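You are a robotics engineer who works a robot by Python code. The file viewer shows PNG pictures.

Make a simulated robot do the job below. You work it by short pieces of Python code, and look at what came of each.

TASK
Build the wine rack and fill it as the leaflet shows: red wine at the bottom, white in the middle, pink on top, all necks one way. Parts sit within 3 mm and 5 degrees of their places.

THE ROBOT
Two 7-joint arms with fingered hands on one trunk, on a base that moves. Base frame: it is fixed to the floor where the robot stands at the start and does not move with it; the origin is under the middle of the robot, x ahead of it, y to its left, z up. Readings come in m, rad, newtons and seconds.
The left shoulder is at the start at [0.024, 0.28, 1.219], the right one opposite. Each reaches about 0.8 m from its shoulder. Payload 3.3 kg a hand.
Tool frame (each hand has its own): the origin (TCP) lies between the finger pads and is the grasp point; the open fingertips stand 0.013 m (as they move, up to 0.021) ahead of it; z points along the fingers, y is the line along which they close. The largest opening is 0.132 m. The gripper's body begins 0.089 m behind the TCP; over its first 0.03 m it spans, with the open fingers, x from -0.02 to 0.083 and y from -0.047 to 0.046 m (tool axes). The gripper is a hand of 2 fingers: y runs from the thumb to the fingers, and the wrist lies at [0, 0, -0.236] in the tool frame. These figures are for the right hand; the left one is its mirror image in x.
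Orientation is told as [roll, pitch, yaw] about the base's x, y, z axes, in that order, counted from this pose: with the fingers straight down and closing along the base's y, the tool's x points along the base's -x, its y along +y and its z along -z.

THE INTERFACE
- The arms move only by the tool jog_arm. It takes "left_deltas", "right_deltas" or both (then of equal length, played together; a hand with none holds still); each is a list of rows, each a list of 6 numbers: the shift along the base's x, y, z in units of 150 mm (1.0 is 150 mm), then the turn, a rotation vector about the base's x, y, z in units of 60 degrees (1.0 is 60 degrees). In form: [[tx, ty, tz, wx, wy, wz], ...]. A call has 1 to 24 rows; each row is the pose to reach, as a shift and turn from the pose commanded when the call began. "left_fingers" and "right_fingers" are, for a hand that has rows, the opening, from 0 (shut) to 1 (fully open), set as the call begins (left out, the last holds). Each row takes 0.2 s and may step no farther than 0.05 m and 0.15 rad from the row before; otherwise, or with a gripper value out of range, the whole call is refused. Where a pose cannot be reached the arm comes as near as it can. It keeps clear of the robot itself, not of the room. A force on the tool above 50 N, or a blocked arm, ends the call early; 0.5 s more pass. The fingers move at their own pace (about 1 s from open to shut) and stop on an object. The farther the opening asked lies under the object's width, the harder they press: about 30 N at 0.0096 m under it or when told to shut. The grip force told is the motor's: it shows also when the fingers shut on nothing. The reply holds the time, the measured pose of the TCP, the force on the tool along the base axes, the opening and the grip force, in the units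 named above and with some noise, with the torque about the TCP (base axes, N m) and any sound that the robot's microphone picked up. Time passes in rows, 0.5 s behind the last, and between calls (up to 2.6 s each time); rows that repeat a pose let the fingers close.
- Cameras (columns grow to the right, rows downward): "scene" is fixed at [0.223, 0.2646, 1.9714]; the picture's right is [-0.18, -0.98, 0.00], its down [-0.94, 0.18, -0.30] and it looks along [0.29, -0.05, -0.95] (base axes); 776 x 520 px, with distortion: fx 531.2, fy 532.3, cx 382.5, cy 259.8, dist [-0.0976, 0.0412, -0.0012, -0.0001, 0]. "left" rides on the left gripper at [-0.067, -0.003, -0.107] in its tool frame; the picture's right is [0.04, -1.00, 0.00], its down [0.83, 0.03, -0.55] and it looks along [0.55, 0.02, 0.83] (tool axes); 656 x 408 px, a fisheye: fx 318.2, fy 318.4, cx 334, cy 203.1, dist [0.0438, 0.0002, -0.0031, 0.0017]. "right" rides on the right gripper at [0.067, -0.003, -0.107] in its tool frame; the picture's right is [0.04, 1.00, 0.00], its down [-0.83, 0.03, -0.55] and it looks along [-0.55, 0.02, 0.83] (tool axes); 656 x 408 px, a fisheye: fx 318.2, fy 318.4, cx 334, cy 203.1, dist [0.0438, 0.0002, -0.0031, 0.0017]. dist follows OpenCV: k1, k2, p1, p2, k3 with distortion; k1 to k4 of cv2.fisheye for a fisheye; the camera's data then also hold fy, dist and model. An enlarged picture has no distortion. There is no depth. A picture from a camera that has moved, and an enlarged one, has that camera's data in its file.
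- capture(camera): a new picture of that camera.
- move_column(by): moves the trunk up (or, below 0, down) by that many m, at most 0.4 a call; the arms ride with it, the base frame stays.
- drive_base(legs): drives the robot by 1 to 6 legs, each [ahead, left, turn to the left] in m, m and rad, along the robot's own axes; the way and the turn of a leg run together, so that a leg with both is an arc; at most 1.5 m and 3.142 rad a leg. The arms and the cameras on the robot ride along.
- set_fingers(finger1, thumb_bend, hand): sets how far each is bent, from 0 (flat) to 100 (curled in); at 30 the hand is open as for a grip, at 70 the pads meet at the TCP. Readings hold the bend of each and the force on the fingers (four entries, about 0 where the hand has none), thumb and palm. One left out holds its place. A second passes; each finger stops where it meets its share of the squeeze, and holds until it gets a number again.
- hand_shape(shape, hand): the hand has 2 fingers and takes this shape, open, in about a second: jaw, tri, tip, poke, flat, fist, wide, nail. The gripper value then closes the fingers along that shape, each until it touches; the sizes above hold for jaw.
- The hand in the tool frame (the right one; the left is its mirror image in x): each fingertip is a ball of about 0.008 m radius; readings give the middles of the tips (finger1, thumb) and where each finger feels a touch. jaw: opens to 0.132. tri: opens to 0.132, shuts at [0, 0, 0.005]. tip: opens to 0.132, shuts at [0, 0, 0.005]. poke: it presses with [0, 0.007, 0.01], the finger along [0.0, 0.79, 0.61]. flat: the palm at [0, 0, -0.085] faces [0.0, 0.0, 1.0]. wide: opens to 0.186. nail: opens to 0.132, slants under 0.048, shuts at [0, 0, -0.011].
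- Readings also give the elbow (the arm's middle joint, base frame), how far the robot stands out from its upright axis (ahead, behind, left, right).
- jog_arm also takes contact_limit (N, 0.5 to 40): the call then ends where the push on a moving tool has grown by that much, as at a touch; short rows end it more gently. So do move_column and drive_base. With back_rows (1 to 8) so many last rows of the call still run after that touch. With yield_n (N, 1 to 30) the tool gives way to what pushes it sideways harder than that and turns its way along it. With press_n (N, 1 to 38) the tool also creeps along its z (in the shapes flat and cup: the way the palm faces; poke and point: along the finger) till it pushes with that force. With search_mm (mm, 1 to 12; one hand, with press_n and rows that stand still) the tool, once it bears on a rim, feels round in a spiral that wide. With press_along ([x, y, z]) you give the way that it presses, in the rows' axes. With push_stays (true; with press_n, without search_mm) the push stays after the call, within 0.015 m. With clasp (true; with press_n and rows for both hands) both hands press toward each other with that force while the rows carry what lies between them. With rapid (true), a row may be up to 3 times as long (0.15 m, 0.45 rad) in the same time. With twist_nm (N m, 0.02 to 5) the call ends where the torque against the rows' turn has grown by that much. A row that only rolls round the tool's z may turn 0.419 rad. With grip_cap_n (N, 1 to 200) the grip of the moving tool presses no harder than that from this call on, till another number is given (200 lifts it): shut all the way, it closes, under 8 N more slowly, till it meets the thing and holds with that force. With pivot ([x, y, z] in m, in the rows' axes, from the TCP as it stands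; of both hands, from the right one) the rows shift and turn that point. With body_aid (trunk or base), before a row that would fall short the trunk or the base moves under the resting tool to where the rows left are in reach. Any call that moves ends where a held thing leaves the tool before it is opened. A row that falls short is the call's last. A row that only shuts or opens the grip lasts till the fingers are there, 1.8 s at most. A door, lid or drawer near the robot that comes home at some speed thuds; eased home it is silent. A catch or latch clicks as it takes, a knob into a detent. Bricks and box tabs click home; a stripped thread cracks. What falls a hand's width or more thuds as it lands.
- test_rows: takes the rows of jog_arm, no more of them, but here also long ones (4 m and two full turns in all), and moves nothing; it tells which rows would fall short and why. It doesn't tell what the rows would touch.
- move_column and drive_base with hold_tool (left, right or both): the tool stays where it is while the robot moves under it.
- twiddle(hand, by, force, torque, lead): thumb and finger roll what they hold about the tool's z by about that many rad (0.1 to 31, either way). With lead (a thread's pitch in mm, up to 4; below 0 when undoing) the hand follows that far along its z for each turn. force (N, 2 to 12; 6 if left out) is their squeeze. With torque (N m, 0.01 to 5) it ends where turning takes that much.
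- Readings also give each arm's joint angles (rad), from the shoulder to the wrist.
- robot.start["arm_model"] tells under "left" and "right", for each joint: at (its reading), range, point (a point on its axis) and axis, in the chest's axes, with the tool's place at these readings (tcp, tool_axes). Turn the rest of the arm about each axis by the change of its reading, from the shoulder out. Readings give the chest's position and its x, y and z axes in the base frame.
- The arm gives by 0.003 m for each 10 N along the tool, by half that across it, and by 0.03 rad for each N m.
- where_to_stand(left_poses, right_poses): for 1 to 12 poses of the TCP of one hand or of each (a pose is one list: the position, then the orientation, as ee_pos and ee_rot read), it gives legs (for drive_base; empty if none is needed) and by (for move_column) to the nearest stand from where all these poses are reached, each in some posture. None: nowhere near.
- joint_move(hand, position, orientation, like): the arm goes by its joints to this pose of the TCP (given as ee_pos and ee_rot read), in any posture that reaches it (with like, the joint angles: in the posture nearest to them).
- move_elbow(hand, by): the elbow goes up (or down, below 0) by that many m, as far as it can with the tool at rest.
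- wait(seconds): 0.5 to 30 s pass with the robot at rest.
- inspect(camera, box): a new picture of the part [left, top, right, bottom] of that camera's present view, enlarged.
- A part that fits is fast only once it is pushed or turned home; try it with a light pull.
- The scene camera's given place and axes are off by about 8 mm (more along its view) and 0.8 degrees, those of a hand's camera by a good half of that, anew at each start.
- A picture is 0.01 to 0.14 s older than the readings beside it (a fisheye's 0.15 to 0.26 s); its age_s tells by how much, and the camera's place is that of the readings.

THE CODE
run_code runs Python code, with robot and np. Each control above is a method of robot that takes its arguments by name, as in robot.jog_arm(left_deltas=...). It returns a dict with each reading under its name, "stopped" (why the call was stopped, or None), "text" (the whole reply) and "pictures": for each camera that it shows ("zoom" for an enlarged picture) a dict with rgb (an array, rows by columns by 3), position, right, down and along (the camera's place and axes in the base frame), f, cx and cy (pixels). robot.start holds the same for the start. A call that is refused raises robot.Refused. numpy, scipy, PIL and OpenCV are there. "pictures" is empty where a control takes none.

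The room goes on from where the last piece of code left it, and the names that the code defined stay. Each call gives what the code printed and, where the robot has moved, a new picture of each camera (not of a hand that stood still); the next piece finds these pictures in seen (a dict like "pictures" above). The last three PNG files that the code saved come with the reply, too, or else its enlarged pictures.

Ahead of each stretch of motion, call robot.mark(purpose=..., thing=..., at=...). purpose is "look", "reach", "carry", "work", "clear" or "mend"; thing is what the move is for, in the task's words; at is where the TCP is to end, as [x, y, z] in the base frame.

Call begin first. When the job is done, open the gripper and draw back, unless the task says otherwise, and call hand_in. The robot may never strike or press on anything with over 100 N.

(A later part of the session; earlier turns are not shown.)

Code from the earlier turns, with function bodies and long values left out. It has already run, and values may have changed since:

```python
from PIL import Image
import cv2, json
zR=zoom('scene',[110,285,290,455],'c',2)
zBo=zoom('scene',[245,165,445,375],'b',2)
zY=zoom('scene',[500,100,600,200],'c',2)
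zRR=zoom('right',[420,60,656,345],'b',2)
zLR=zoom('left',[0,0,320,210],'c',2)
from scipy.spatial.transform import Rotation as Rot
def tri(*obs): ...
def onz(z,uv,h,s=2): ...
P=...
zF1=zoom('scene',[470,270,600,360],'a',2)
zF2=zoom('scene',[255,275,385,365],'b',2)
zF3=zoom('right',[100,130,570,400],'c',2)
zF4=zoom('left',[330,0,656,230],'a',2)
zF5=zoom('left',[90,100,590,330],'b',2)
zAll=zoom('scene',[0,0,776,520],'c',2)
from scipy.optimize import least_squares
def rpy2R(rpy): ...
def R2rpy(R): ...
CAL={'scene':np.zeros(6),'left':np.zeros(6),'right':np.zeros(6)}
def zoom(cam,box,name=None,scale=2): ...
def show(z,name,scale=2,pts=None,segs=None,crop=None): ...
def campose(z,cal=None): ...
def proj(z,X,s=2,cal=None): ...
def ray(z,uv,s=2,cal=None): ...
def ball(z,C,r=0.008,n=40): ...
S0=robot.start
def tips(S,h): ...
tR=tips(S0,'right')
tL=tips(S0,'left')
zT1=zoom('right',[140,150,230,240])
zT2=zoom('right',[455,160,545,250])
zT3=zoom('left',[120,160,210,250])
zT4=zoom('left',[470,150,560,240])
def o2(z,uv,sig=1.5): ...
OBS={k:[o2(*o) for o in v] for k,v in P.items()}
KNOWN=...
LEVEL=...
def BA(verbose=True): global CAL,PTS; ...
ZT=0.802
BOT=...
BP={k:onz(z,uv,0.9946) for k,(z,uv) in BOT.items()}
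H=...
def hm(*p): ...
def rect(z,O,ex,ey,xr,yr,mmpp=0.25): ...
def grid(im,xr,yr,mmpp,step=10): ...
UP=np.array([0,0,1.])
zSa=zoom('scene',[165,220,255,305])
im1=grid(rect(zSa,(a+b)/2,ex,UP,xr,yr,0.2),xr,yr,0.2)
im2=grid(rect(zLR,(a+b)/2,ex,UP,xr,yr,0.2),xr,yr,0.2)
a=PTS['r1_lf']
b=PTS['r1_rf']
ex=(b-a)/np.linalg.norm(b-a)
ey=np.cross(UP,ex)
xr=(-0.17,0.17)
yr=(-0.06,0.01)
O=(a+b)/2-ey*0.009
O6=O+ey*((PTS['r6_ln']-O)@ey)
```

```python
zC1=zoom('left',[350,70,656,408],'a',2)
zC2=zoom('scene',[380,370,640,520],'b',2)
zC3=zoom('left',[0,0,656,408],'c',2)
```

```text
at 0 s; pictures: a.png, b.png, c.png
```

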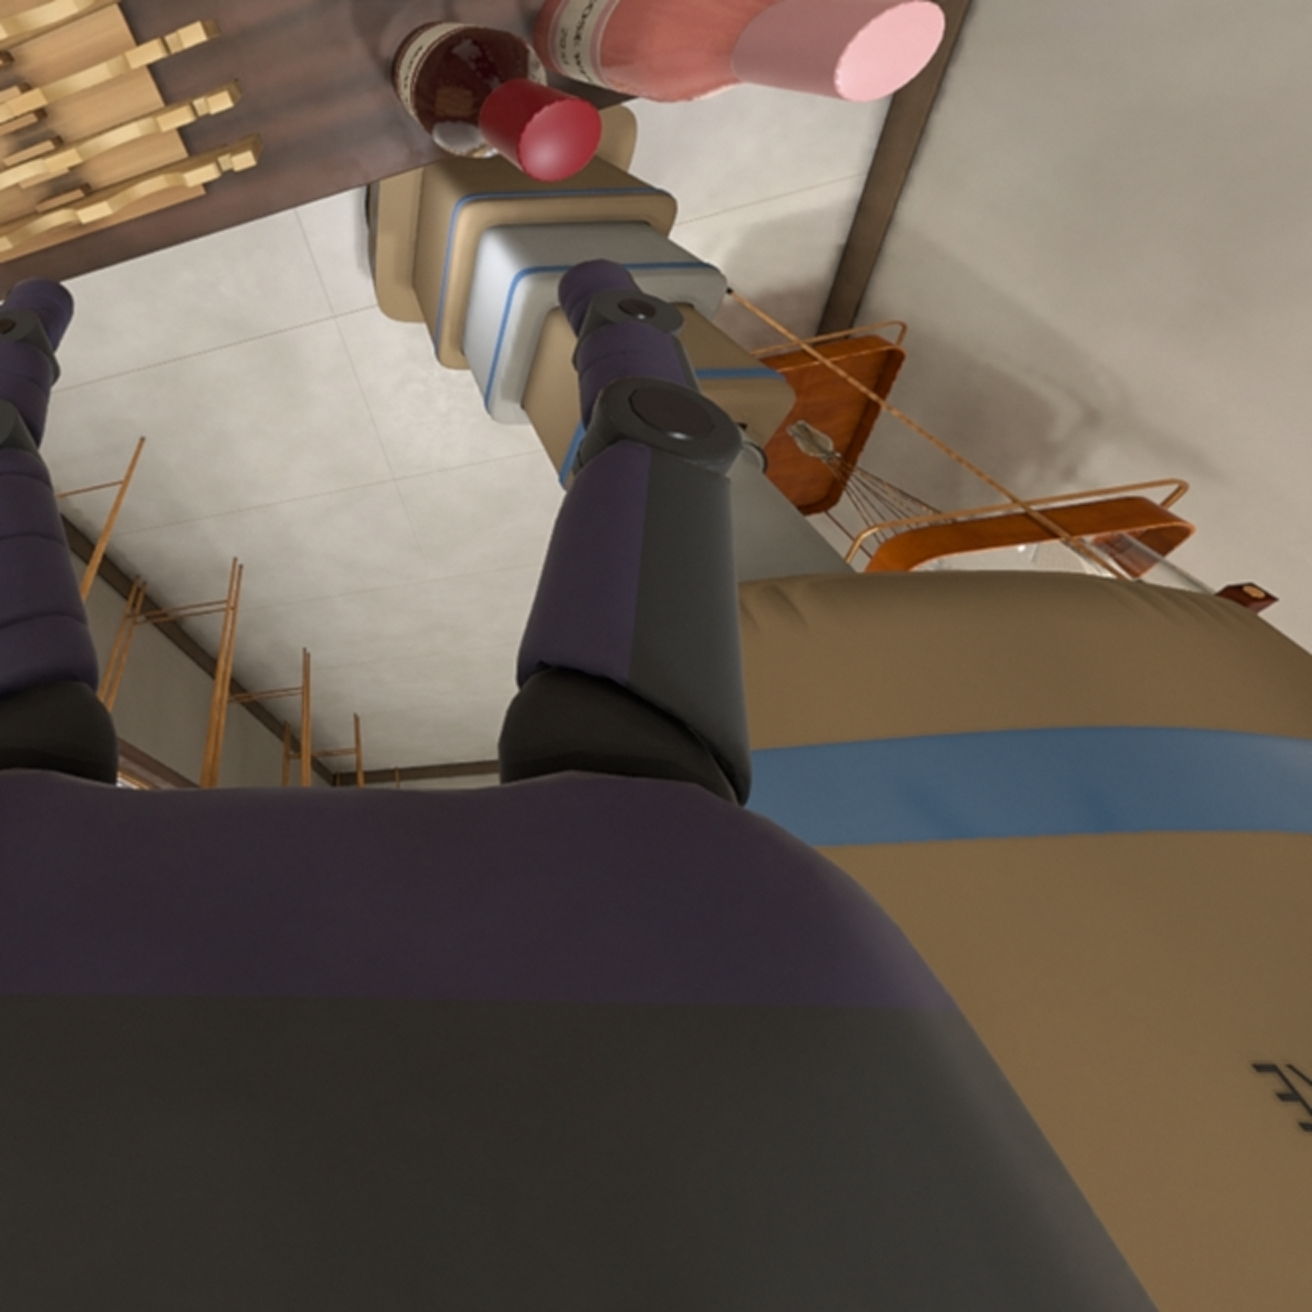

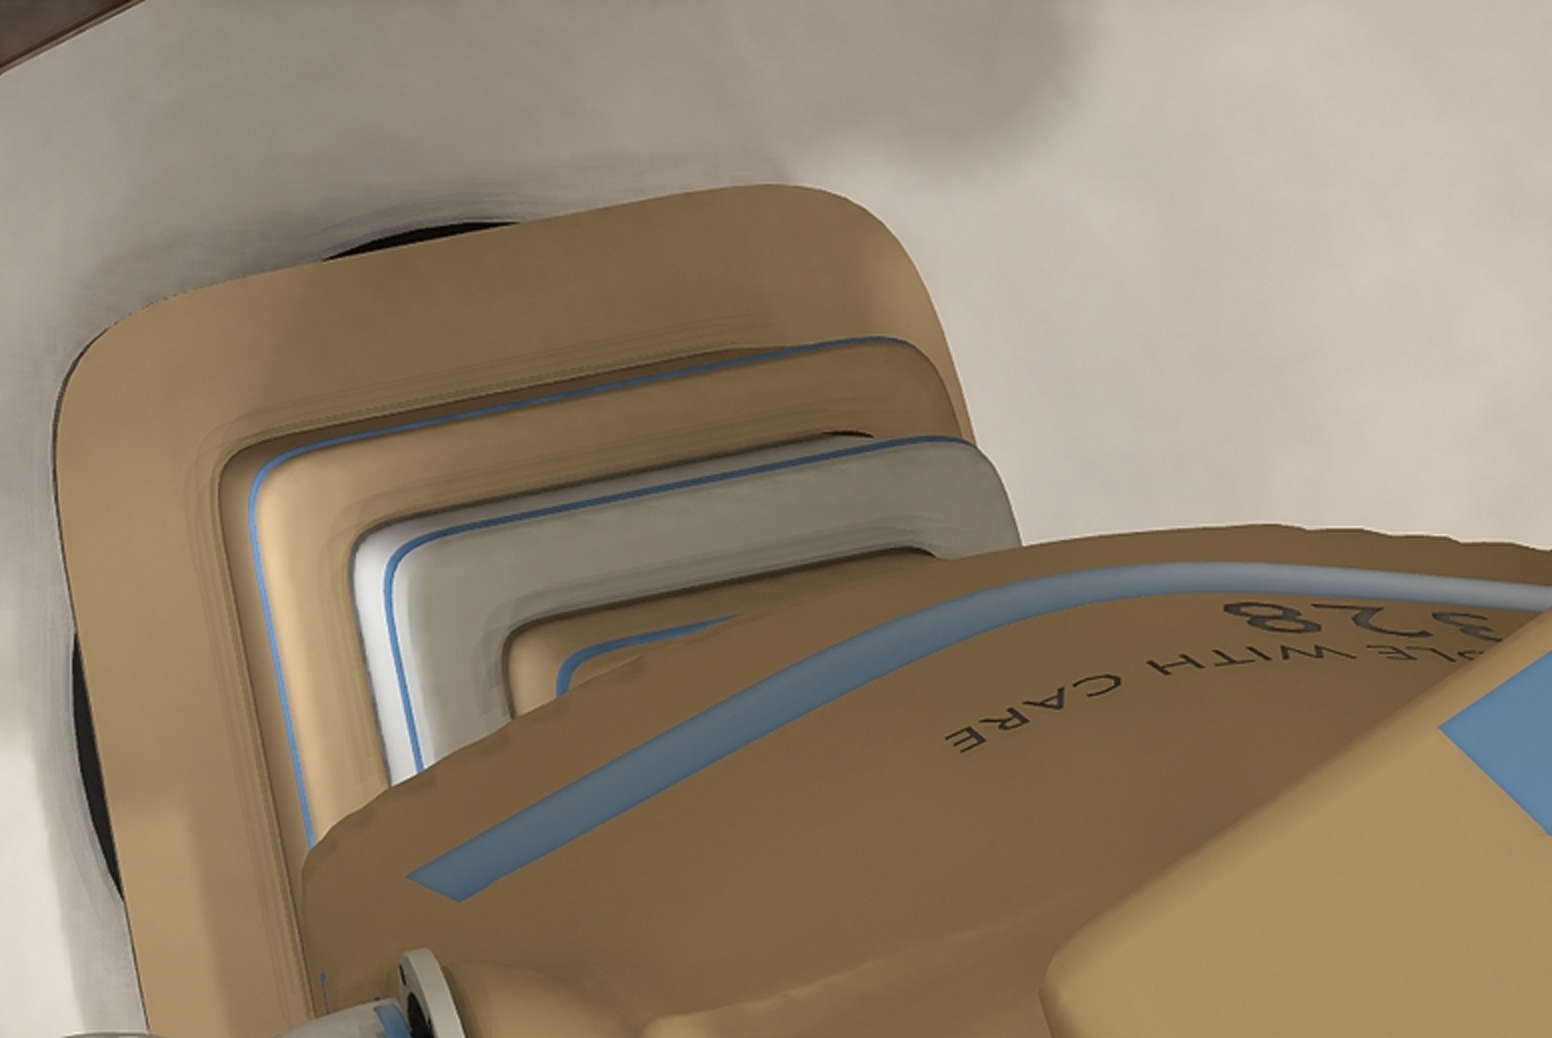

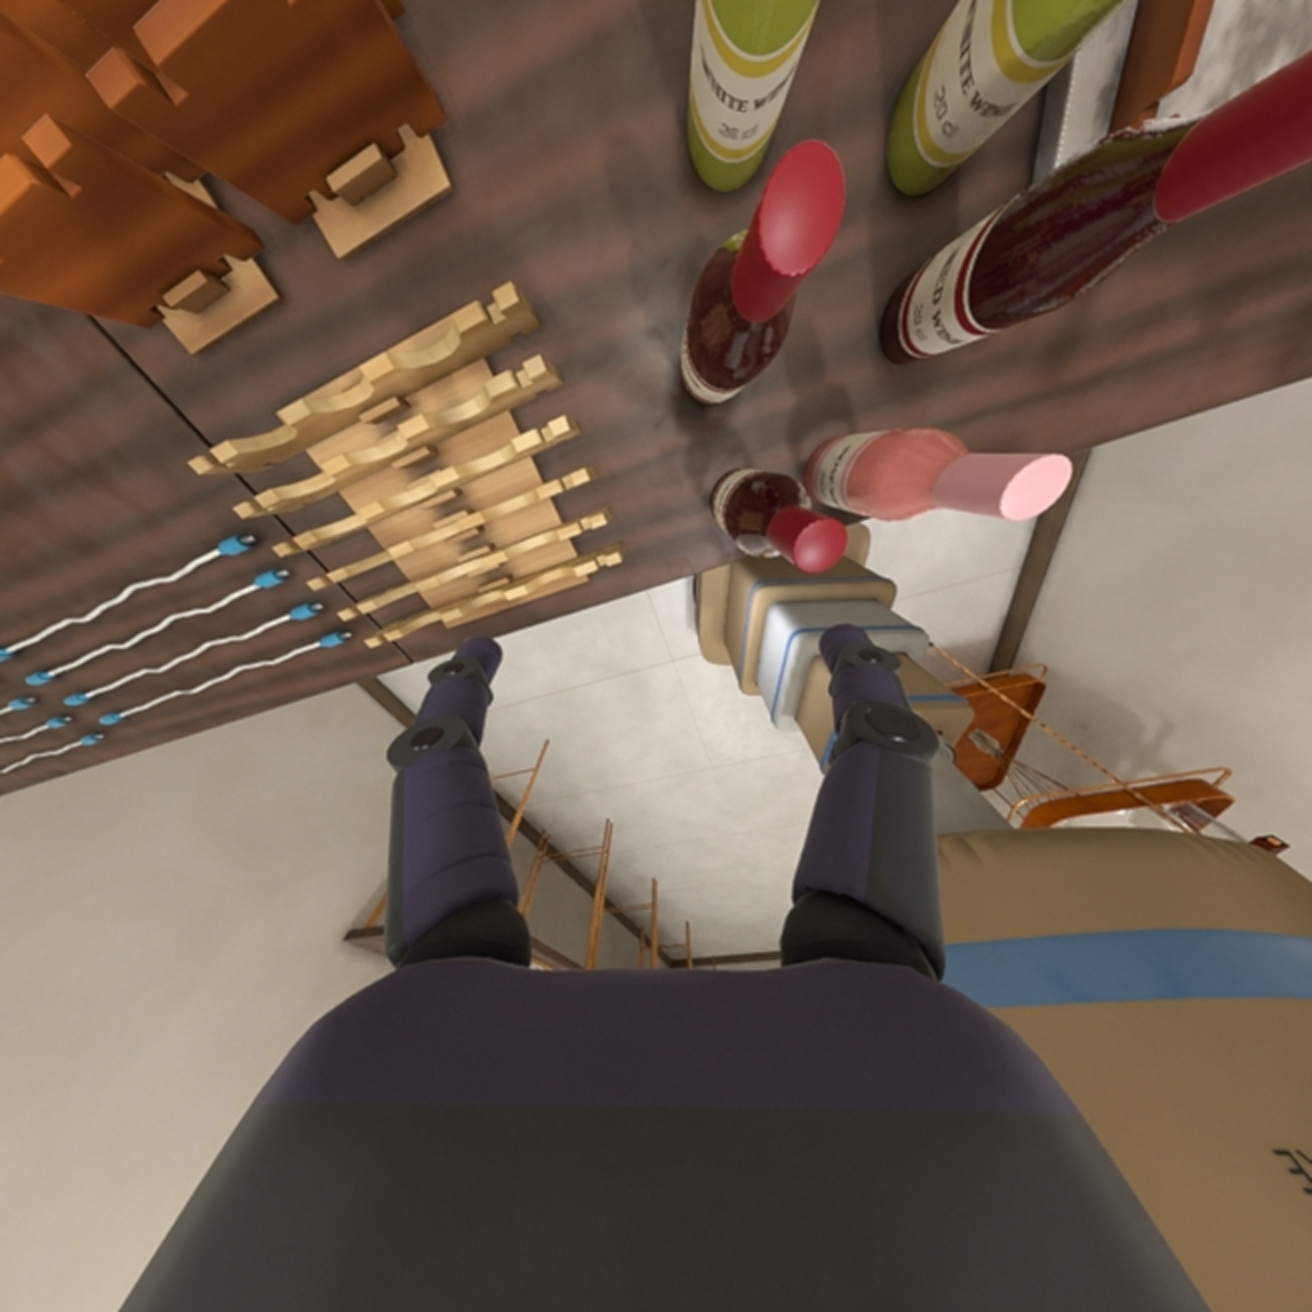

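```python
print('s1 FL',tri((zC2,(268,466)),(zC1,(461,200))))
print('s2 FL',tri((zC2,(400,552)),(zC1,(521,274))))
print('s1 FR',tri((zC2,(915,345)),(zC1,(665,193))))
print('s2 FR',tri((zC2,(970,445)),(zC1,(718,268))))
for h in (0.7,0.75,0.8): print('s3',onz(zC2,(572,665),h),onz(zC1,(775,375),h),onz(zC1,(562,480),h))
for uv in [(740,585),(900,573),(1100,578),(1240,607)]:
    p,d=ray(zC1,uv);print('chest lower edge at x=.12',p+d*(0.12-p[0])/d[0])
for h in (0.95,1.0,1.05): print('chest front',onz(zC2,(1250,525),h),onz(zC2,(320,830),h))
AM=robot.start['arm_model']
def fk(h,q):
    m=AM[h];R=np.eye(3);t=np.zeros(3);pts=[];axs=[]
    for i in range(7):
        a=np.array(m['axis'][i]);p=np.array(m['point'][i])
        pts.append(R@p+t);axs.append(R@a)
        Ri=cv2.Rodrigues(a/np.linalg.norm(a)*(q[i]-m['at'][i]))[0]
        t=R@(p-Ri@p)+t;R=R@Ri
    return R@np.array(m['tcp'])+t,R@np.array(m['tool_axes']).T,np.array(pts),np.array(axs)
for h in ('left','right'):
    p,R,pts,ax=fk(h,S0[h+'_joint angles']);C=np.array(S0['chest axes']).T
    print(C@p+S0['chest position'],S0[h+'_ee_pos'],R2rpy(C@R))
    p,R,pts,ax=fk(h,np.zeros(7));print(p,R,pts,ax,sep='\n')
```

```text
s1 FL (array([0.1624, 0.1551, 0.4477]), [np.float64(2.7), np.float64(2.7)])
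s2 FL (array([0.1269, 0.1217, 0.6247]), [np.float64(2.0), np.float64(2.0)])
s1 FR (array([ 0.1588, -0.1621,  0.4399]), [np.float64(2.6), np.float64(2.6)])
s2 FR (array([ 0.1257, -0.1223,  0.6257]), [np.float64(0.1), np.float64(0.1)])
s3 [0.0815 0.0723 0.7   ] [ 0.0103 -0.1887  0.7   ] [-0.1899  0.026   0.7   ]
s3 [0.0871 0.0802 0.75  ] [ 0.0563 -0.1259  0.75  ] [-0.1218  0.0651  0.75  ]
s3 [0.0927 0.088  0.8   ] [ 0.1022 -0.063   0.8   ] [-0.0537  0.1041  0.8   ]
chest lower edge at x=.12 [0.12   0.1312 1.0041]
chest lower edge at x=.12 [0.12   0.0316 0.9985]
chest lower edge at x=.12 [ 0.12   -0.0789  1.0032]
chest lower edge at x=.12 [ 0.12   -0.1318  1.0199]
chest front [ 0.1105 -0.1067  0.95  ] [0.0782 0.1979 0.95  ]
chest front [ 0.116 -0.088  1.   ] [0.0853 0.2015 1.    ]
chest front [ 0.1216 -0.0694  1.05  ] [0.0925 0.205  1.05  ]
[0.3553 0.3794 1.0528] [0.3595, 0.3819, 1.0495] [ 0.0025 -0.0019 -0.0002]
[ 0.0185  0.2793 -0.7949]
[[-0.0002  1.      0.0034]
 [ 1.      0.0001  0.0018]
 [ 0.0018  0.0034 -1.    ]]
[[ 0.0158  0.2118  0.0013]
 [ 0.0158  0.2779  0.0014]
 [ 0.0161  0.278  -0.0859]
 [ 0.0451  0.2783 -0.2896]
 [ 0.0174  0.2787 -0.4877]
 [ 0.0176  0.2788 -0.5585]
 [ 0.0179  0.2789 -0.6135]]
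[[ 0.     -1.     -0.0019]
 [ 1.     -0.      0.0033]
 [-0.0033 -0.0019  1.    ]
 [ 0.     -1.     -0.0019]
 [ 0.9999  0.      0.0033]
 [ 0.0001 -1.     -0.0019]
 [-0.0034 -0.0018  1.    ]]
[ 0.3427 -0.0159  1.1344] [0.3467, -0.0136, 1.1329] [-0.0004 -0.0022  0.0006]
[ 0.0184 -0.281  -0.796 ]
[[ 0.0001  1.      0.0033]
 [ 1.     -0.      0.0019]
 [ 0.0019  0.0033 -1.    ]]
[[ 0.0158 -0.2165  0.0005]
 [ 0.0157 -0.2826  0.0003]
 [ 0.016  -0.2824 -0.087 ]
 [ 0.0451 -0.2821 -0.2907]
 [ 0.0173 -0.2817 -0.4889]
 [ 0.0175 -0.2815 -0.5596]
 [ 0.0177 -0.2814 -0.6146]]
[[ 0.     -1.     -0.0019]
 [-1.      0.0001 -0.0034]
 [ 0.0033  0.0019 -1.    ]
 [-0.0001 -1.     -0.0019]
 [-1.      0.0001 -0.0033]
 [-0.0001 -0.9999 -0.0019]
 [ 0.0033  0.0019 -1.    ]]
at 0 s; pictures: none, as the robot has not moved
```

```python
import time
TY=np.radians(16.3);EV=np.array([np.cos(TY),np.sin(TY),0]);EU=np.array([np.sin(TY),-np.cos(TY),0])
def uv(u,v,z=0): return EU*u+EV*v+UP*z
def touv(p): return np.array([p@EU,p@EV,p[2]])
RNG=np.array(AM['left']['range'])
def ik(h,p,R,q0,it=60,w_null=0.0):
    q=np.clip(np.array(q0,float),RNG[:,0],RNG[:,1])
    mid=RNG.mean(1);half=(RNG[:,1]-RNG[:,0])/2
    for k in range(it):
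        pp,RR,pts,ax=fk(h,q)
        e=np.r_[p-pp,0.25*cv2.Rodrigues(R@RR.T)[0].ravel()]
        J=np.vstack([np.cross(ax,pp-pts).T,0.25*ax.T])
        n=np.linalg.norm(e)
        if n<2e-4 and (w_null==0 or k>it-5): break
        if n>0.1: e=e*0.1/n
        W=np.ones(7)
        for _ in range(2):
            Jw=J*W;A=Jw@Jw.T+2e-4*np.eye(6)
            dq=W*(Jw.T@np.linalg.solve(A,e))
            if w_null and k<it-8:
                s=(q-mid)/half;g=-w_null*s**5*W;dq+=g-W*(Jw.T@np.linalg.solve(A,J@g))
            bad=((q+dq<RNG[:,0])|(q+dq>RNG[:,1]))&(W>0)
            if not bad.any(): break
            W=np.where(bad,0.,W)
        q=np.clip(q+dq,RNG[:,0],RNG[:,1])
    return q,n
def chest(c,th,dz=0):
    yaw=TY-th;C=Rot.from_euler('z',yaw).as_matrix()@np.array(S0['chest axes']).T
    return uv(c[0],c[1],1.2184+dz)+Rot.from_euler('z',yaw).apply([0.008,0,0]),C
def toolR(zdir,xdir):
    z=np.array(zdir,float);z/=np.linalg.norm(z);x=np.array(xdir,float);x=x-z*(x@z);x/=np.linalg.norm(x)
    return np.array([x,np.cross(z,x),z]).T
def camside(h,d): return -np.array(d) if h=='left' else np.array(d)   # tool x such that the camera stands to direction d
def margin(q): return np.min(np.minimum(q-RNG[:,0],RNG[:,1]-q))
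def selfclear(h,q):
    p,R,pts,ax=fk(h,q);L=[pts[2],pts[3],pts[4],pts[5],p];m=9
    for i,(a,b) in enumerate(zip(L[:-1],L[1:])):
        for t in ((0.6,1) if i==0 else (0.33,0.66,1)):
            x=a+(b-a)*t;d=np.maximum(np.abs(x-[0,0,-0.08])-[0.06,0.14,0.12],0);m=min(m,np.linalg.norm(d)-0.06-0.05)
            d=np.maximum(np.abs(x-[0.02,0,0.27])-[0.1,0.1,0.1],0);m=min(m,np.linalg.norm(d)-0.05-0.02)
    return m
rs=np.random.RandomState(0)
def sols(h,p,R,ch,n=8):
    P0,C=ch;pl=C.T@(p-P0);Rl=C.T@R;out=[]
    for i in range(n):
        q0=RNG[:,0]+(RNG[:,1]-RNG[:,0])*(0.15+0.7*rs.rand(7))
        q,e=ik(h,pl,Rl,q0,50,0.3)
        if e<1e-3 and selfclear(h,q)>0: out.append((margin(q),q))
    return sorted(out,key=lambda a:-a[0])
RY=np.radians(19.43);RV=np.array([np.cos(RY),np.sin(RY),0]);RU=np.array([np.sin(RY),-np.cos(RY),0]);RC=np.array([0.658,-0.0222,0])
def rk(u,v,z): return RC+RU*u+RV*v+UP*z
def tilt(hdir,a): return -UP*np.cos(a)+np.array(hdir)*np.sin(a)
d2r=np.radians
def tasks(cs=1,cb=1):
    T={}
    for v in (0.45,0.63): T['rail%.2f'%v]=(uv(-0.46+0.04,v,0.835),toolR(-UP,camside('left',cs*EU)))
    for v,z in ((0.038,0.85),(-0.038,0.85),(0.038,1.06)): T['put%.2f,%.2f'%(v,z)]=(rk(0.04,v,z),toolR(-UP,camside('left',cs*RU)))
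    T['sideFar']=(uv(-0.541,0.805,0.87),toolR(-UP,camside('left',cb*EU)))
    for u in (-0.135,0.135):
        for z in (0.91,1.12): T['sd%.2f,%.2f'%(u,z)]=(rk(u,0,z),toolR(-UP,camside('left',cb*RV)))
    return T
t0=time.time()
for c,th in (((0.08,0.26),30),((0.05,0.25),45),((0.1,0.25),40)):
    ch=chest(c,d2r(th),0.03);print(c,th)
    for k,(p,R) in tasks().items():
        s=sols('left',p,R,ch,6);print('  ',k,[(round(m,2),q.round(1).tolist()) for m,q in s[:2]])
print(time.time()-t0)
```

```text
(0.08, 0.26) 30
   rail0.45 [(np.float64(0.43), [2.2, 1.3, 1.7, 2.1, 0.9, -0.2, 1.9]), (np.float64(0.43), [2.2, 1.3, 1.7, 2.1, 0.9, -0.2, 1.9])]
   rail0.63 [(np.float64(0.01), [-1.1, 0.9, 1.0, 1.7, -1.5, -0.3, 1.6])]
   put0.04,0.85 [(np.float64(0.13), [0.7, -0.3, -0.6, 1.2, 0.6, -1.9, 0.7]), (np.float64(0.12), [0.7, -0.3, -0.6, 1.2, 0.6, -1.9, 0.6])]
   put-0.04,0.85 []
   put0.04,1.06 []
   sideFar []
   sd-0.14,0.91 [(np.float64(0.29), [1.8, 0.4, -2.0, 2.1, -1.2, -0.0, -0.9])]
   sd-0.14,1.12 [(np.float64(0.25), [2.4, 0.5, -1.9, 2.1, -1.2, 0.7, -0.9])]
   sd0.14,0.91 []
   sd0.14,1.12 []
(0.05, 0.25) 45
   rail0.45 [(np.float64(0.29), [2.1, 1.7, 1.5, 2.0, 1.2, -0.2, 1.9]), (np.float64(0.24), [-0.8, 1.4, -1.9, 2.0, 1.2, -0.2, 1.9])]
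   rail0.63 [(np.float64(0.52), [0.2, 1.9, -2.0, 1.9, 0.3, 0.1, 2.2])]
   put0.04,0.85 [(np.float64(0.35), [1.7, 0.1, -2.2, 1.3, -1.0, 0.2, -2.6]), (np.float64(0.03), [0.5, -0.1, -0.3, 1.5, 0.2, -2.0, 1.0])]
   put-0.04,0.85 [(np.float64(0.39), [1.6, 0.1, -2.1, 1.5, -1.1, 0.1, -2.4]), (np.float64(0.38), [1.6, 0.1, -2.1, 1.5, -1.1, 0.1, -2.4])]
   put0.04,1.06 []
   sideFar [(np.float64(0.44), [-0.1, 1.1, 1.7, 0.5, 0.4, -1.6, -1.2])]
   sd-0.14,0.91 []
   sd-0.14,1.12 []
   sd0.14,0.91 [(np.float64(0.11), [1.7, -0.3, -2.2, 0.7, -1.2, 0.6, -1.2]), (np.float64(0.11), [1.7, -0.3, -2.2, 0.7, -1.2, 0.6, -1.2])]
   sd0.14,1.12 []
(0.1, 0.25) 40
   rail0.45 [(np.float64(0.34), [-0.7, 1.5, -2.0, 1.8, 1.1, -0.1, 2.0])]
   rail0.63 [(np.float64(0.66), [0.0, 1.9, -1.9, 1.7, 0.3, 0.2, 2.2]), (np.float64(0.57), [2.3, 1.3, 1.7, 1.7, 0.7, 0.1, 2.4])]
   put0.04,0.85 [(np.float64(0.34), [1.7, 0.2, -2.1, 1.5, -1.0, 0.1, -2.7])]
   put-0.04,0.85 []
   put0.04,1.06 []
   sideFar []
   sd-0.14,0.91 [(np.float64(0.14), [1.8, 0.7, -2.0, 2.4, -1.2, -0.1, -0.8]), (np.float64(0.14), [1.8, 0.7, -2.0, 2.4, -1.2, -0.1, -0.8])]
   sd-0.14,1.12 []
   sd0.14,0.91 [(np.float64(0.23), [1.7, -0.2, -2.0, 1.0, -1.2, 0.4, -1.2]), (np.float64(0.23), [1.7, -0.2, -2.0, 1.0, -1.2, 0.4, -1.2])]
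   sd0.14,1.12 [(np.float64(0.14), [2.3, -0.3, -2.3, 1.0, -1.1, 1.1, -1.1]), (np.float64(0.14), [2.3, -0.3, -2.3, 1.0, -1.1, 1.1, -1.1])]
5.575959920883179
at 0 s; pictures: none, as the robot has not moved
```

```python
def skew(a): return np.array([[0,-a[2],a[1]],[a[2],0,-a[0]],[-a[1],a[0],0]])
KM={}
for h in AM:
    m=AM[h];ax=np.array(m['axis']);ax/=np.linalg.norm(ax,axis=1)[:,None]
    KM[h]=dict(ax=ax,pt=np.array(m['point']),K=np.array([skew(a) for a in ax]),K2=np.array([skew(a)@skew(a) for a in ax]),at=np.array(m['at']),tcp=np.array(m['tcp']),T=np.array(m['tool_axes']).T)
def fkb(h,Q):
    m=KM[h];N=len(Q);R=np.tile(np.eye(3),(N,1,1));t=np.zeros((N,3));pts=np.empty((N,7,3));axs=np.empty((N,7,3))
    for i in range(7):
        pts[:,i]=R@m['pt'][i]+t;axs[:,i]=R@m['ax'][i];d=(Q[:,i]-m['at'][i])[:,None,None]
        R=R@(np.eye(3)+np.sin(d)*m['K'][i]+(1-np.cos(d))*m['K2'][i]);t=pts[:,i]-R@m['pt'][i]
    return R@m['tcp']+t,R@m['T'],pts,axs
MID=RNG.mean(1);HALF=(RNG[:,1]-RNG[:,0])/2
def ikb(h,Pp,Rr,Q,it=40,null=0.15):
    Q=Q.copy()
    for k in range(it):
        pp,RR,pts,ax=fkb(h,Q)
        e=np.c_[Pp-pp,0.25*Rot.from_matrix(Rr@RR.transpose(0,2,1)).as_rotvec()];n=np.linalg.norm(e,axis=1)
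        e=e*np.minimum(1,0.12/np.maximum(n,1e-9))[:,None]
        J=np.concatenate([np.cross(ax,pp[:,None]-pts),0.25*ax],2).transpose(0,2,1)
        mg=np.minimum(Q-RNG[:,0],RNG[:,1]-Q);g=-np.sign(Q-MID)*np.exp(-mg/0.2)*null*(k<it-6)
        A=J@J.transpose(0,2,1)+3e-4*np.eye(6)
        dq=g+(J.transpose(0,2,1)@np.linalg.solve(A,e[...,None]-J@g[...,None]))[...,0]
        Q=np.clip(Q+dq,RNG[:,0],RNG[:,1])
    return Q,n
def selfclearb(h,Q):
    p,R,pts,ax=fkb(h,Q);L=[pts[:,2],pts[:,3],pts[:,4],pts[:,5],p];m=np.full(len(Q),9.)
    for i,(a,b) in enumerate(zip(L[:-1],L[1:])):
        for t in ((0.6,1) if i==0 else (0.33,0.66,1)):
            x=a+(b-a)*t;d=np.maximum(np.abs(x-[0,0,-0.08])-[0.06,0.14,0.10],0);m=np.minimum(m,np.linalg.norm(d,axis=1)-0.06-(0.05 if i<3 else 0.03))
            d=np.maximum(np.abs(x-[0.02,0,0.27])-[0.1,0.1,0.1],0);m=np.minimum(m,np.linalg.norm(d,axis=1)-0.07)
    return m
def marg(Q): 
    m=np.minimum(Q-RNG[:,0],RNG[:,1]-Q);m[:,3]=np.minimum(RNG[3,1]-Q[:,3],Q[:,3]-0.45);return m.min(1)
SEED={'left':np.array([[1.7,0.1,-2.1,1.5,-1.0,0.1,0],[2.4,0.8,-2.1,1.9,-1.2,0.5,0],[0.2,1.8,-2.0,1.9,0.3,0.1,0],[1.0,1.0,-1.5,1.7,-0.5,-0.5,0],[0.5,0.3,-0.5,1.5,0,-1.2,0],[-0.6,1.4,-2.0,1.8,1.0,-0.1,0]])}
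SEED['right']=SEED['left']*[1,1,1,1,1,1,1]
def solve_all(h,poses,ch):
    P0,C=ch;S=np.vstack([SEED[h]+[0,0,0,0,0,0,a] for a in (-1.5,1.5)]);n=len(S)
    Pp=np.repeat([C.T@(p-P0) for p,R in poses],n,0);Rr=np.repeat([C.T@R for p,R in poses],n,0)
    Q,e=ikb(h,Pp,Rr,np.tile(S,(len(poses),1)))
    sc=np.where((e<1.5e-3)&(selfclearb(h,Q)>0),marg(Q),-1).reshape(-1,n);i=sc.argmax(1)
    return sc.max(1),Q.reshape(-1,n,7)[np.arange(len(poses)),i]
def tasks(tr=0,ts=0,cs=-1,cb=1,h='left'):
    T={}
    for v in (0.45,0.63): T['rail%.2f'%v]=(uv(-0.46+0.04,v,0.835),toolR(tilt(EU,tr),camside(h,cs*EU)))
    for v,z in ((0.038,0.85),(-0.038,1.06),(0.038,1.06)): T['put%.2f,%.2f'%(v,z)]=(rk(0.04,v,z),toolR(tilt(RU,tr),camside(h,cs*RU)))
    for u,v in ((-0.541,0.805),(-0.38,0.733)): T['side%.2f'%u]=(uv(u,v,0.87),toolR(tilt(-EU,ts),camside(h,cb*EU)))
    for u in (-0.135,0.135):
        for z in (0.91,1.12): T['sd%.2f,%.2f'%(u,z)]=(rk(u,0,z),toolR(tilt(RV,ts),camside(h,-cb*RV)))
    return T
t0=time.time();res=[]
T=tasks(0,d2r(15));print(list(T))
for th in (30,40,50,60):
  for cu in (-0.05,0.0,0.05,0.1):
    for dz in (0.03,0.12):
        m,Q=solve_all('left',list(T.values()),chest((cu,0.245),d2r(th),dz));res.append((m.min(),th,cu,dz,m,Q))
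res.sort(key=lambda a:-a[0])
for r_ in res[:8]: print(r_[1:4],r_[4].round(2))
print(res[0][5].round(2),time.time()-t0)
```

```text
['rail0.45', 'rail0.63', 'put0.04,0.85', 'put-0.04,1.06', 'put0.04,1.06', 'side-0.54', 'side-0.38', 'sd-0.14,0.91', 'sd-0.14,1.12', 'sd0.14,0.91', 'sd0.14,1.12']
(60, -0.05, 0.12) [ 0.3   0.73  0.37  0.4   0.36  0.51  0.38  0.14  0.04  0.07 -0.26]
(50, 0.0, 0.12) [ 0.44  0.79  0.33  0.42  0.37  0.54  0.53  0.24  0.08  0.07 -0.29]
(60, -0.05, 0.03) [ 0.04  0.48  0.41  0.37  0.3   0.44  0.38  0.    0.17  0.2  -0.38]
(50, 0.0, 0.03) [ 0.15  0.53  0.41  0.41  0.33  0.71  0.5   0.1   0.17  0.1  -0.4 ]
(30, -0.05, 0.03) [ 0.01  0.41 -1.   -1.   -1.    0.24  0.18  0.25  0.3  -1.   -1.  ]
(30, -0.05, 0.12) [ 0.32  0.66 -1.   -1.   -1.    0.51  0.36  0.25  0.29 -1.   -1.  ]
(30, 0.0, 0.03) [ 0.15  0.52 -1.   -1.   -1.    0.29  0.32  0.33  0.37 -1.   -1.  ]
(30, 0.0, 0.12) [ 0.43  0.76 -1.   -1.   -1.    0.31  0.41  0.3   0.38 -1.   -1.  ]
[[-0.75  1.02 -1.77  1.83  1.16 -0.5  -1.18]
 [-0.42  1.48 -1.81  1.78  0.71 -0.24 -0.7 ]
 [ 1.36  0.13 -2.14  0.82 -0.97  0.21  0.35]
 [ 1.99  0.15 -2.16  1.5  -1.07  0.43  0.87]
 [ 1.96  0.26 -2.21  1.36 -1.11  0.46  0.62]
 [-0.24  0.47  1.71  1.15  0.2  -1.5  -0.83]
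 [ 0.49  1.78 -1.92  1.91 -0.37 -0.29  2.62]
 [ 1.58  0.33 -2.23  2.08 -1.24 -0.41  2.86]
 [ 2.39  0.37 -2.18  2.43 -1.12  0.27  2.97]
 [ 0.95 -0.26 -0.49  0.52  0.13 -1.46 -0.11]
 [ 1.53 -0.25 -0.05  0.19 -1.27 -1.8   1.03]] 2.387824296951294
at 0 s; pictures: none, as the robot has not moved
```

```python
SEED['left']=np.array([[1.7,0.1,-2.1,1.5,-1.0,0.1,0],[2.4,0.8,-2.1,1.9,-1.2,0.5,0],[0.2,1.8,-2.0,1.9,0.3,0.1,0],[1.0,1.0,-1.5,1.7,-0.5,-0.5,0],[0.5,0.3,-0.5,1.5,0,-1.2,0],[-0.6,1.4,-2.0,1.8,1.0,-0.1,0],[1.5,-0.1,-1.3,1.0,-1.1,-0.8,0]])
SEED['right']=SEED['left'].copy()
def solve_all(h,poses,ch,j7=(-1.5,1.5)):
    P0,C=ch;S=np.vstack([SEED[h]+[0,0,0,0,0,0,a] for a in j7]);n=len(S)
    Pp=np.repeat([C.T@(p-P0) for p,R in poses],n,0);Rr=np.repeat([C.T@R for p,R in poses],n,0)
    Q,e=ikb(h,Pp,Rr,np.tile(S,(len(poses),1)),it=32)
    sc=np.where((e<1.5e-3)&(selfclearb(h,Q)>0)&(Q[:,2]<0.3),marg(Q),-1).reshape(-1,n);i=sc.argmax(1)
    return sc.max(1),Q.reshape(-1,n,7)[np.arange(len(poses)),i]
def jobs(h='left'):
    J={}
    J['rail']=[]
    for tr in (0,15):
        t=d2r(tr);cs=-1
        J['rail'].append((tr,[(uv(-0.42,v,0.835),toolR(tilt(EU,t),camside(h,cs*EU))) for v in (0.45,0.63)]+[(rk(0.04,v,z),toolR(tilt(RU,t),camside(h,cs*RU))) for v,z in ((0.038,0.85),(-0.038,1.06))]))
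    for nm,pu,ru in (('sR',-0.541,0.135),('sL',-0.38,-0.135)):
        J[nm]=[]
        for ts in (0,20,35):
          for cb in (1,-1):
            for sg in (1,-1):
              t=d2r(ts)
              J[nm].append(((ts,cb,sg),[(uv(pu,v,0.87),toolR(tilt(-EU,t),camside(h,cb*EU))) for v in (0.733,0.805)]+[(rk(ru,0,z),toolR(tilt(sg*RV,t),camside(h,-sg*cb*RV))) for z in (0.91,1.11)]))
    return J
J=jobs();poses=[p for k in J for o,ps in J[k] for p in ps]
t0=time.time();res=[]
for th in (35,45,55):
  for cu in (0.0,0.06,0.12):
    for dz in (0.06,0.16):
        m,Q=solve_all('left',poses,chest((cu,0.245),d2r(th),dz));m=m.reshape(-1,4).min(1);i=0;out={}
        for k in J:
            mm=m[i:i+len(J[k])];out[k]=(round(float(mm.max()),2),J[k][mm.argmax()][0]);i+=len(J[k])
        print(th,cu,dz,out)
print(time.time()-t0)
```

```text
35 0.0 0.06 {'rail': (0.37, 15), 'sR': (-1.0, (0, 1, 1)), 'sL': (0.39, (0, -1, 1))}
35 0.0 0.16 {'rail': (0.07, 15), 'sR': (-1.0, (0, 1, 1)), 'sL': (0.46, (20, 1, -1))}
35 0.06 0.06 {'rail': (0.46, 15), 'sR': (-1.0, (0, 1, 1)), 'sL': (0.34, (0, 1, 1))}
35 0.06 0.16 {'rail': (0.49, 15), 'sR': (-1.0, (0, 1, 1)), 'sL': (0.43, (20, 1, -1))}
35 0.12 0.06 {'rail': (0.41, 0), 'sR': (-0.24, (20, -1, 1)), 'sL': (0.32, (20, 1, -1))}
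35 0.12 0.16 {'rail': (0.41, 0), 'sR': (-1.0, (0, 1, 1)), 'sL': (0.39, (20, 1, -1))}
45 0.0 0.06 {'rail': (0.31, 0), 'sR': (-1.0, (0, 1, 1)), 'sL': (0.4, (20, 1, -1))}
45 0.0 0.16 {'rail': (0.47, 15), 'sR': (-1.0, (0, 1, 1)), 'sL': (0.43, (20, 1, -1))}
45 0.06 0.06 {'rail': (0.33, 0), 'sR': (0.04, (20, -1, -1)), 'sL': (0.32, (20, 1, -1))}
45 0.06 0.16 {'rail': (0.42, 0), 'sR': (-0.23, (20, -1, 1)), 'sL': (0.4, (35, 1, -1))}
45 0.12 0.06 {'rail': (0.27, 0), 'sR': (0.19, (35, -1, -1)), 'sL': (0.22, (35, -1, -1))}
45 0.12 0.16 {'rail': (0.44, 0), 'sR': (-1.0, (0, 1, 1)), 'sL': (0.29, (35, 1, -1))}
55 0.0 0.06 {'rail': (0.17, 0), 'sR': (0.01, (20, 1, 1)), 'sL': (0.3, (20, 1, -1))}
55 0.0 0.16 {'rail': (0.37, 0), 'sR': (0.07, (20, 1, 1)), 'sL': (0.4, (35, -1, -1))}
55 0.06 0.06 {'rail': (0.15, 0), 'sR': (0.33, (20, -1, -1)), 'sL': (0.32, (35, -1, -1))}
55 0.06 0.16 {'rail': (0.43, 0), 'sR': (0.08, (35, 1, 1)), 'sL': (0.36, (35, -1, -1))}
55 0.12 0.06 {'rail': (0.13, 0), 'sR': (0.26, (35, -1, -1)), 'sL': (0.22, (35, -1, -1))}
55 0.12 0.16 {'rail': (0.22, 0), 'sR': (-1.0, (0, 1, 1)), 'sL': (0.27, (35, -1, -1))}
9.168389558792114
at 0 s; pictures: none, as the robot has not moved
```

```python
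def jobsR(h='right'):
    J={}
    J['rail']=[]
    for tr in (-15,0,15):
      for cs in (1,-1):
        t=d2r(tr)
        J['rail'].append(((tr,cs),[(uv(-0.42,v,0.835),toolR(tilt(EU,t),camside(h,cs*EU))) for v in (0.45,0.63)]+[(rk(0.04,v,z),toolR(tilt(RU,t),camside(h,cs*RU))) for v,z in ((0.038,0.85),(-0.038,1.06))]))
    for nm,pu,ru in (('sR',-0.541,0.135),('sL',-0.38,-0.135)):
        J[nm]=[]
        for ts in (0,20,35):
          for cb in (1,-1):
            for sg in (1,-1):
              t=d2r(ts)
              J[nm].append(((ts,cb,sg),[(uv(pu,v,0.87),toolR(tilt(-EU,t),camside(h,cb*EU))) for v in (0.733,0.805)]+[(rk(ru,0,z),toolR(tilt(sg*RV,t),camside(h,-sg*cb*RV))) for z in (0.91,1.11)]))
    return J
J=jobsR();poses=[p for k in J for o,ps in J[k] for p in ps]
t0=time.time()
for th in (-20,-30,-40,-50):
  for cu in (-0.33,-0.28,-0.22):
    for dz in (0.04,0.14):
        m,Q=solve_all('right',poses,chest((cu,0.245),d2r(th),dz));m=m.reshape(-1,4).min(1);i=0;out={}
        for k in J:
            mm=m[i:i+len(J[k])];out[k]=(round(float(mm.max()),2),J[k][mm.argmax()][0]);i+=len(J[k])
        print(th,cu,dz,out)
print(time.time()-t0)
```

```text
-20 -0.33 0.04 {'rail': (0.28, (-15, 1)), 'sR': (-1.0, (0, 1, 1)), 'sL': (0.11, (20, -1, -1))}
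-20 -0.33 0.14 {'rail': (0.14, (0, 1)), 'sR': (-1.0, (0, 1, 1)), 'sL': (-0.03, (35, 1, -1))}
-20 -0.28 0.04 {'rail': (0.2, (-15, 1)), 'sR': (-1.0, (0, 1, 1)), 'sL': (0.06, (20, -1, -1))}
-20 -0.28 0.14 {'rail': (0.27, (-15, -1)), 'sR': (-1.0, (0, 1, 1)), 'sL': (-1.0, (0, 1, 1))}
-20 -0.22 0.04 {'rail': (0.06, (-15, 1)), 'sR': (-1.0, (0, 1, 1)), 'sL': (-1.0, (0, 1, 1))}
-20 -0.22 0.14 {'rail': (-1.0, (-15, 1)), 'sR': (-1.0, (0, 1, 1)), 'sL': (-1.0, (0, 1, 1))}
-30 -0.33 0.04 {'rail': (0.34, (-15, 1)), 'sR': (0.23, (35, 1, 1)), 'sL': (0.13, (0, 1, 1))}
-30 -0.33 0.14 {'rail': (0.33, (0, 1)), 'sR': (-1.0, (0, 1, 1)), 'sL': (0.33, (20, 1, -1))}
-30 -0.28 0.04 {'rail': (0.21, (-15, 1)), 'sR': (-1.0, (0, 1, 1)), 'sL': (0.15, (20, -1, -1))}
-30 -0.28 0.14 {'rail': (0.41, (-15, 1)), 'sR': (-1.0, (0, 1, 1)), 'sL': (0.27, (35, 1, -1))}
-30 -0.22 0.04 {'rail': (0.14, (-15, -1)), 'sR': (-1.0, (0, 1, 1)), 'sL': (0.19, (20, -1, -1))}
-30 -0.22 0.14 {'rail': (0.26, (-15, 1)), 'sR': (-1.0, (0, 1, 1)), 'sL': (-0.0, (35, -1, -1))}
-40 -0.33 0.04 {'rail': (0.26, (0, -1)), 'sR': (0.14, (20, -1, 1)), 'sL': (0.1, (35, -1, -1))}
-40 -0.33 0.14 {'rail': (0.32, (0, -1)), 'sR': (0.07, (35, 1, 1)), 'sL': (0.34, (35, -1, -1))}
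-40 -0.28 0.04 {'rail': (0.27, (-15, 1)), 'sR': (0.05, (20, -1, 1)), 'sL': (0.11, (35, -1, -1))}
-40 -0.28 0.14 {'rail': (0.33, (-15, -1)), 'sR': (-1.0, (0, 1, 1)), 'sL': (0.33, (35, 1, -1))}
-40 -0.22 0.04 {'rail': (0.22, (-15, 1)), 'sR': (-0.22, (35, -1, -1)), 'sL': (0.15, (20, -1, -1))}
-40 -0.22 0.14 {'rail': (0.4, (-15, 1)), 'sR': (-1.0, (0, 1, 1)), 'sL': (0.35, (35, 1, -1))}
-50 -0.33 0.04 {'rail': (0.11, (15, -1)), 'sR': (0.08, (20, 1, 1)), 'sL': (0.07, (35, -1, -1))}
-50 -0.33 0.14 {'rail': (0.26, (15, 1)), 'sR': (-1.0, (0, 1, 1)), 'sL': (0.33, (35, -1, -1))}
-50 -0.28 0.04 {'rail': (0.16, (15, 1)), 'sR': (-0.04, (0, -1, 1)), 'sL': (0.05, (35, -1, -1))}
-50 -0.28 0.14 {'rail': (0.16, (15, 1)), 'sR': (-0.02, (20, 1, -1)), 'sL': (0.33, (35, 1, -1))}
-50 -0.22 0.04 {'rail': (0.13, (0, -1)), 'sR': (0.42, (35, 1, -1)), 'sL': (0.1, (35, -1, -1))}
-50 -0.22 0.14 {'rail': (0.26, (0, -1)), 'sR': (-0.17, (35, -1, -1)), 'sL': (0.35, (35, -1, -1))}
10.00502061843872
at 0 s; pictures: none, as the robot has not moved
```

```python
Rr=rpy2R(S0['right_ee_rot']);pr=np.array(S0['right_ee_pos'])
def intool(z,uv_,x,p0=pr,R_=Rr,s=2):
    p,d=ray(z,uv_,s);p=R_.T@(p-p0);d=R_.T@d;return p+d*(x-p[0])/d[0]
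for uv_,x in (((1096,619),0.012),((1055,493),0.0105),((262,588),0.012),((283,467),0.0105),((1160,660),0.011),((1015,600),0.011),((1100,510),0.01),((1005,485),0.01),((1138,950),0.004),((922,900),0.004),((1030,885),0.012)):
    print(uv_,intool(zF3,uv_,x))
# leaflet plane: left edge from both cameras
a=PTS['leaf_bl'];b=PTS['leaf_br'];ex=(b-a)/np.linalg.norm(b-a);print(touv(a),touv(b))
p,d=ray(zAll,(650,155));t=((a-p)@ex)/(d@ex);print('top left',touv(p+t*d))
p,d=ray(zAll,(994,12));t=((b-p)@ex)/(d@ex);print('top right',touv(p+t*d))
for k in BP: print(k,touv(BP[k]))
print(touv(rk(0.155,-0.038,0)),touv(rk(0.155,0.038,0)),touv(rk(-0.155,-0.038,0)),touv(rk(-0.155,0.038,0)))
print('head',[touv(onz(zAll,q,1.55)) for q in ((1380,842),(1110,1020))])
```

```text
(1096, 619) [ 0.012   0.0557 -0.051 ]
(1055, 493) [ 0.0105  0.0673 -0.0193]
(262, 588) [ 0.012  -0.056  -0.0493]
(283, 467) [ 0.0105 -0.0688 -0.018 ]
(1160, 660) [ 0.011   0.0609 -0.0569]
(1015, 600) [ 0.011   0.0471 -0.0468]
(1100, 510) [ 0.01    0.0732 -0.0234]
(1005, 485) [ 0.01    0.0599 -0.0165]
(1138, 950) [ 0.004   0.0428 -0.086 ]
(922, 900) [ 0.004   0.0236 -0.0821]
(1030, 885) [ 0.012   0.0305 -0.0841]
[0.0077 0.7986 0.8046] [0.429  0.8015 0.8046]
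top left [0.0066 0.9515 1.0631]
top right [0.428  0.9514 1.0628]
pinkL [-0.1935  0.7826  0.9946]
pinkR [-0.0405  0.7341  0.9946]
whL [-0.1447  0.6714  0.9946]
whR [-0.0227  0.6285  0.9946]
redR [-0.0228  0.5379  0.9946]
redM [-0.1817  0.5624  0.9946]
redN [-0.18    0.4557  0.9946]
pinkN [-0.0883  0.4508  0.9946]
whFar [0.4278 0.6521 0.9946]
[0.3628 0.5958 0.    ] [0.3587 0.6717 0.    ] [0.0533 0.5789 0.    ] [0.0491 0.6548 0.    ]
head [array([0.0171, 0.1781, 1.55  ]), array([-0.1107,  0.1725,  1.55  ])]
at 0 s; pictures: none, as the robot has not moved
```

```python
ZT=0.800;ZF=0.8458
def hand_spheres(h,w):
    # spheres (x,y,z,r) in the tool frame, for an opening w
    sx=-1 if h=='left' else 1;S=[];k=w/0.132
    for sy in (1,-1):
        J=np.array([[0.033,-0.087,0.011],[0.036+0.020*k,-0.046-0.004*k,0.0105],[0.022+0.046*k,-0.015-0.004*k,0.0095],[0.008+w/2,0.005,0.008]])
        for a,b in zip(J[:-1],J[1:]):
            for t in (0,0.25,0.5,0.75,1): c=a+(b-a)*t;S.append([0,sy*c[0],c[1],c[2]])
    S+=[[0,0.022,-0.108,0.026],[0,-0.022,-0.108,0.026],[0,0,-0.108,0.026],[0,0,-0.14,0.046],[0,0,-0.18,0.05],[0,0,-0.236,0.062],[sx*0.073,0,-0.115,0.02],[sx*0.062,0,-0.14,0.014]]
    return np.array(S)
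def arm_spheres(h,q,ch):
    p,R,pts,ax=fkb(h,np.array([q]));pts=pts[0];S=[]
    for a,b in ((pts[2],pts[3]),(pts[3],pts[4]),(pts[4],pts[5])):
        for t in np.linspace(0,1,5): S.append(np.r_[ch[0]+ch[1]@(a+(b-a)*t),0.062])
    return np.array(S)
def d_bottle(S,b):
    rr=np.hypot(S[:,0]-b[0],S[:,1]-b[1]);z=S[:,2]-0.7986
    d=np.full(len(S),9.)
    for r_,top in ((0.027,0.122),(0.022,0.14),(0.017,0.15),(0.013,0.196)):
        d=np.minimum(d,np.hypot(np.maximum(rr-r_,0),np.maximum(z-top,0)))
    return (d-S[:,3]).min()
def d_box(S,c,ax,half):
    L=np.abs((S[:,:3]-c)@ax)-half;return (np.linalg.norm(np.maximum(L,0),axis=1)-S[:,3]).min()
def d_leaf(S):
    n=np.array([0.151,0.258]);n/=np.linalg.norm(n);e2=EV*n[0]+UP*n[1]
    return d_box(S,uv(0.218,0.876,0.933),np.array([EU,e2,np.cross(EU,e2)]).T,[0.212,0.151,0.002])
def place_sph(S,p,R): return np.c_[p+S[:,:3]@R.T,S[:,3]]
RAX=np.array([RU,RV,UP]).T
def d_rack(S,top): return d_box(S,rk(0,0,(top+0.8)/2),RAX,[0.156,0.066,(top-0.8)/2])
def bot_pick(h,b,az,a,hg=0.075):
    hd=EV*np.cos(az)+EU*np.sin(az);z=tilt(hd,a);R=toolR(z,camside(h,-UP))
    return np.array([b[0],b[1],0.7986+hg])-0.003*z,R
def bot_put(h,u,k,a,rho,hg=0.075):
    dn=-UP*np.cos(rho)+RU*np.sin(rho);z=RV*np.cos(a)+dn*np.sin(a);R=toolR(z,camside(h,RV))
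    return rk(u,0.058-hg,ZF+0.031+0.088*k)-0.003*z,R
order=['redN','redM','redR','whFar','whL','whR','pinkN','pinkL','pinkR']
FREE={}
for i,b in enumerate(order):
    rest=order[i+1:];top=0.87+0.088*(i//3)
    for a in (45,60):
        o=[]
        for az in range(-90,181,15):
            p,R=bot_pick('left',BP[b],d2r(az),d2r(a));m=9
            for back in (0,0.04,0.08):
                S=place_sph(hand_spheres('left',0.075),p-R[:,2]*back,R)
                m=min([m,d_rack(S,top),d_leaf(S)]+[d_bottle(S,BP[c]) for c in rest])
            o.append((az,int(m*1000)))
        FREE[b,a]=[x for x,m in o if m>=8];print(b,a,[x for x in o if x[1]>=5])
```

```text
redN 45 [(0, 8), (15, 12), (30, 19), (45, 29), (60, 34), (75, 27), (90, 23), (105, 17), (120, 7)]
redN 60 [(0, 8), (15, 12), (30, 18), (45, 28), (60, 34), (75, 27), (90, 24), (105, 17), (120, 6)]
redM 45 [(0, 26), (15, 39), (30, 51), (45, 60), (60, 55), (75, 45), (90, 37), (105, 33), (120, 28), (135, 18), (150, 8)]
redM 60 [(0, 12), (15, 34), (30, 51), (45, 60), (60, 55), (75, 44), (90, 37), (105, 34), (120, 28), (135, 18)]
redR 45 [(-90, 8), (-75, 12), (-60, 19), (-45, 23), (-30, 15), (90, 5)]
redR 60 [(-75, 12), (-60, 19), (-45, 20), (-30, 15)]
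whFar 45 [(-90, 55), (-75, 43), (-60, 32), (-45, 24), (-30, 17), (-15, 13), (180, 10)]
whFar 60 [(-90, 54), (-75, 43), (-60, 32), (-45, 23), (-30, 17), (-15, 13)]
whL 45 [(-30, 13), (0, 17), (15, 44), (30, 49), (45, 45), (60, 40), (75, 35), (90, 26), (105, 15)]
whL 60 [(15, 36), (30, 49), (45, 44), (60, 40), (75, 35), (90, 26), (105, 10)]
whR 45 [(0, 9), (45, 19), (60, 30), (75, 26), (90, 20), (105, 12)]
whR 60 [(45, 11), (60, 30), (75, 26), (90, 20), (105, 12)]
pinkN 45 [(-90, 39), (-75, 77), (-60, 100), (-45, 113), (-30, 119), (-15, 123), (0, 130), (15, 139), (30, 150), (45, 162), (60, 166), (75, 154), (90, 142), (105, 132), (120, 125), (135, 120), (150, 99), (165, 82), (180, 52)]
pinkN 60 [(-90, 41), (-75, 75), (-60, 99), (-45, 113), (-30, 119), (-15, 123), (0, 129), (15, 139), (30, 150), (45, 162), (60, 166), (75, 154), (90, 142), (105, 132), (120, 125), (135, 93), (150, 31), (165, 9)]
pinkL 45 [(-45, 12), (-30, 41), (-15, 55), (0, 68), (15, 75), (30, 81), (45, 86), (60, 94), (75, 104), (90, 116), (105, 128), (120, 120), (135, 108), (150, 97), (165, 88), (180, 82)]
pinkL 60 [(-30, 27), (-15, 50), (0, 68), (15, 76), (30, 80), (45, 85), (60, 94), (75, 104), (90, 116), (105, 128), (120, 120), (135, 108), (150, 97), (165, 88), (180, 82)]
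pinkR 45 [(0, 29), (15, 39), (30, 45), (45, 49), (60, 56), (75, 66), (90, 59), (105, 53), (120, 52), (135, 54), (150, 55), (165, 34)]
pinkR 60 [(0, 29), (15, 39), (30, 45), (45, 49), (60, 56), (75, 66), (90, 59), (105, 53), (120, 52), (135, 51), (150, 45), (165, 24)]
at 0 s; pictures: none, as the robot has not moved
```

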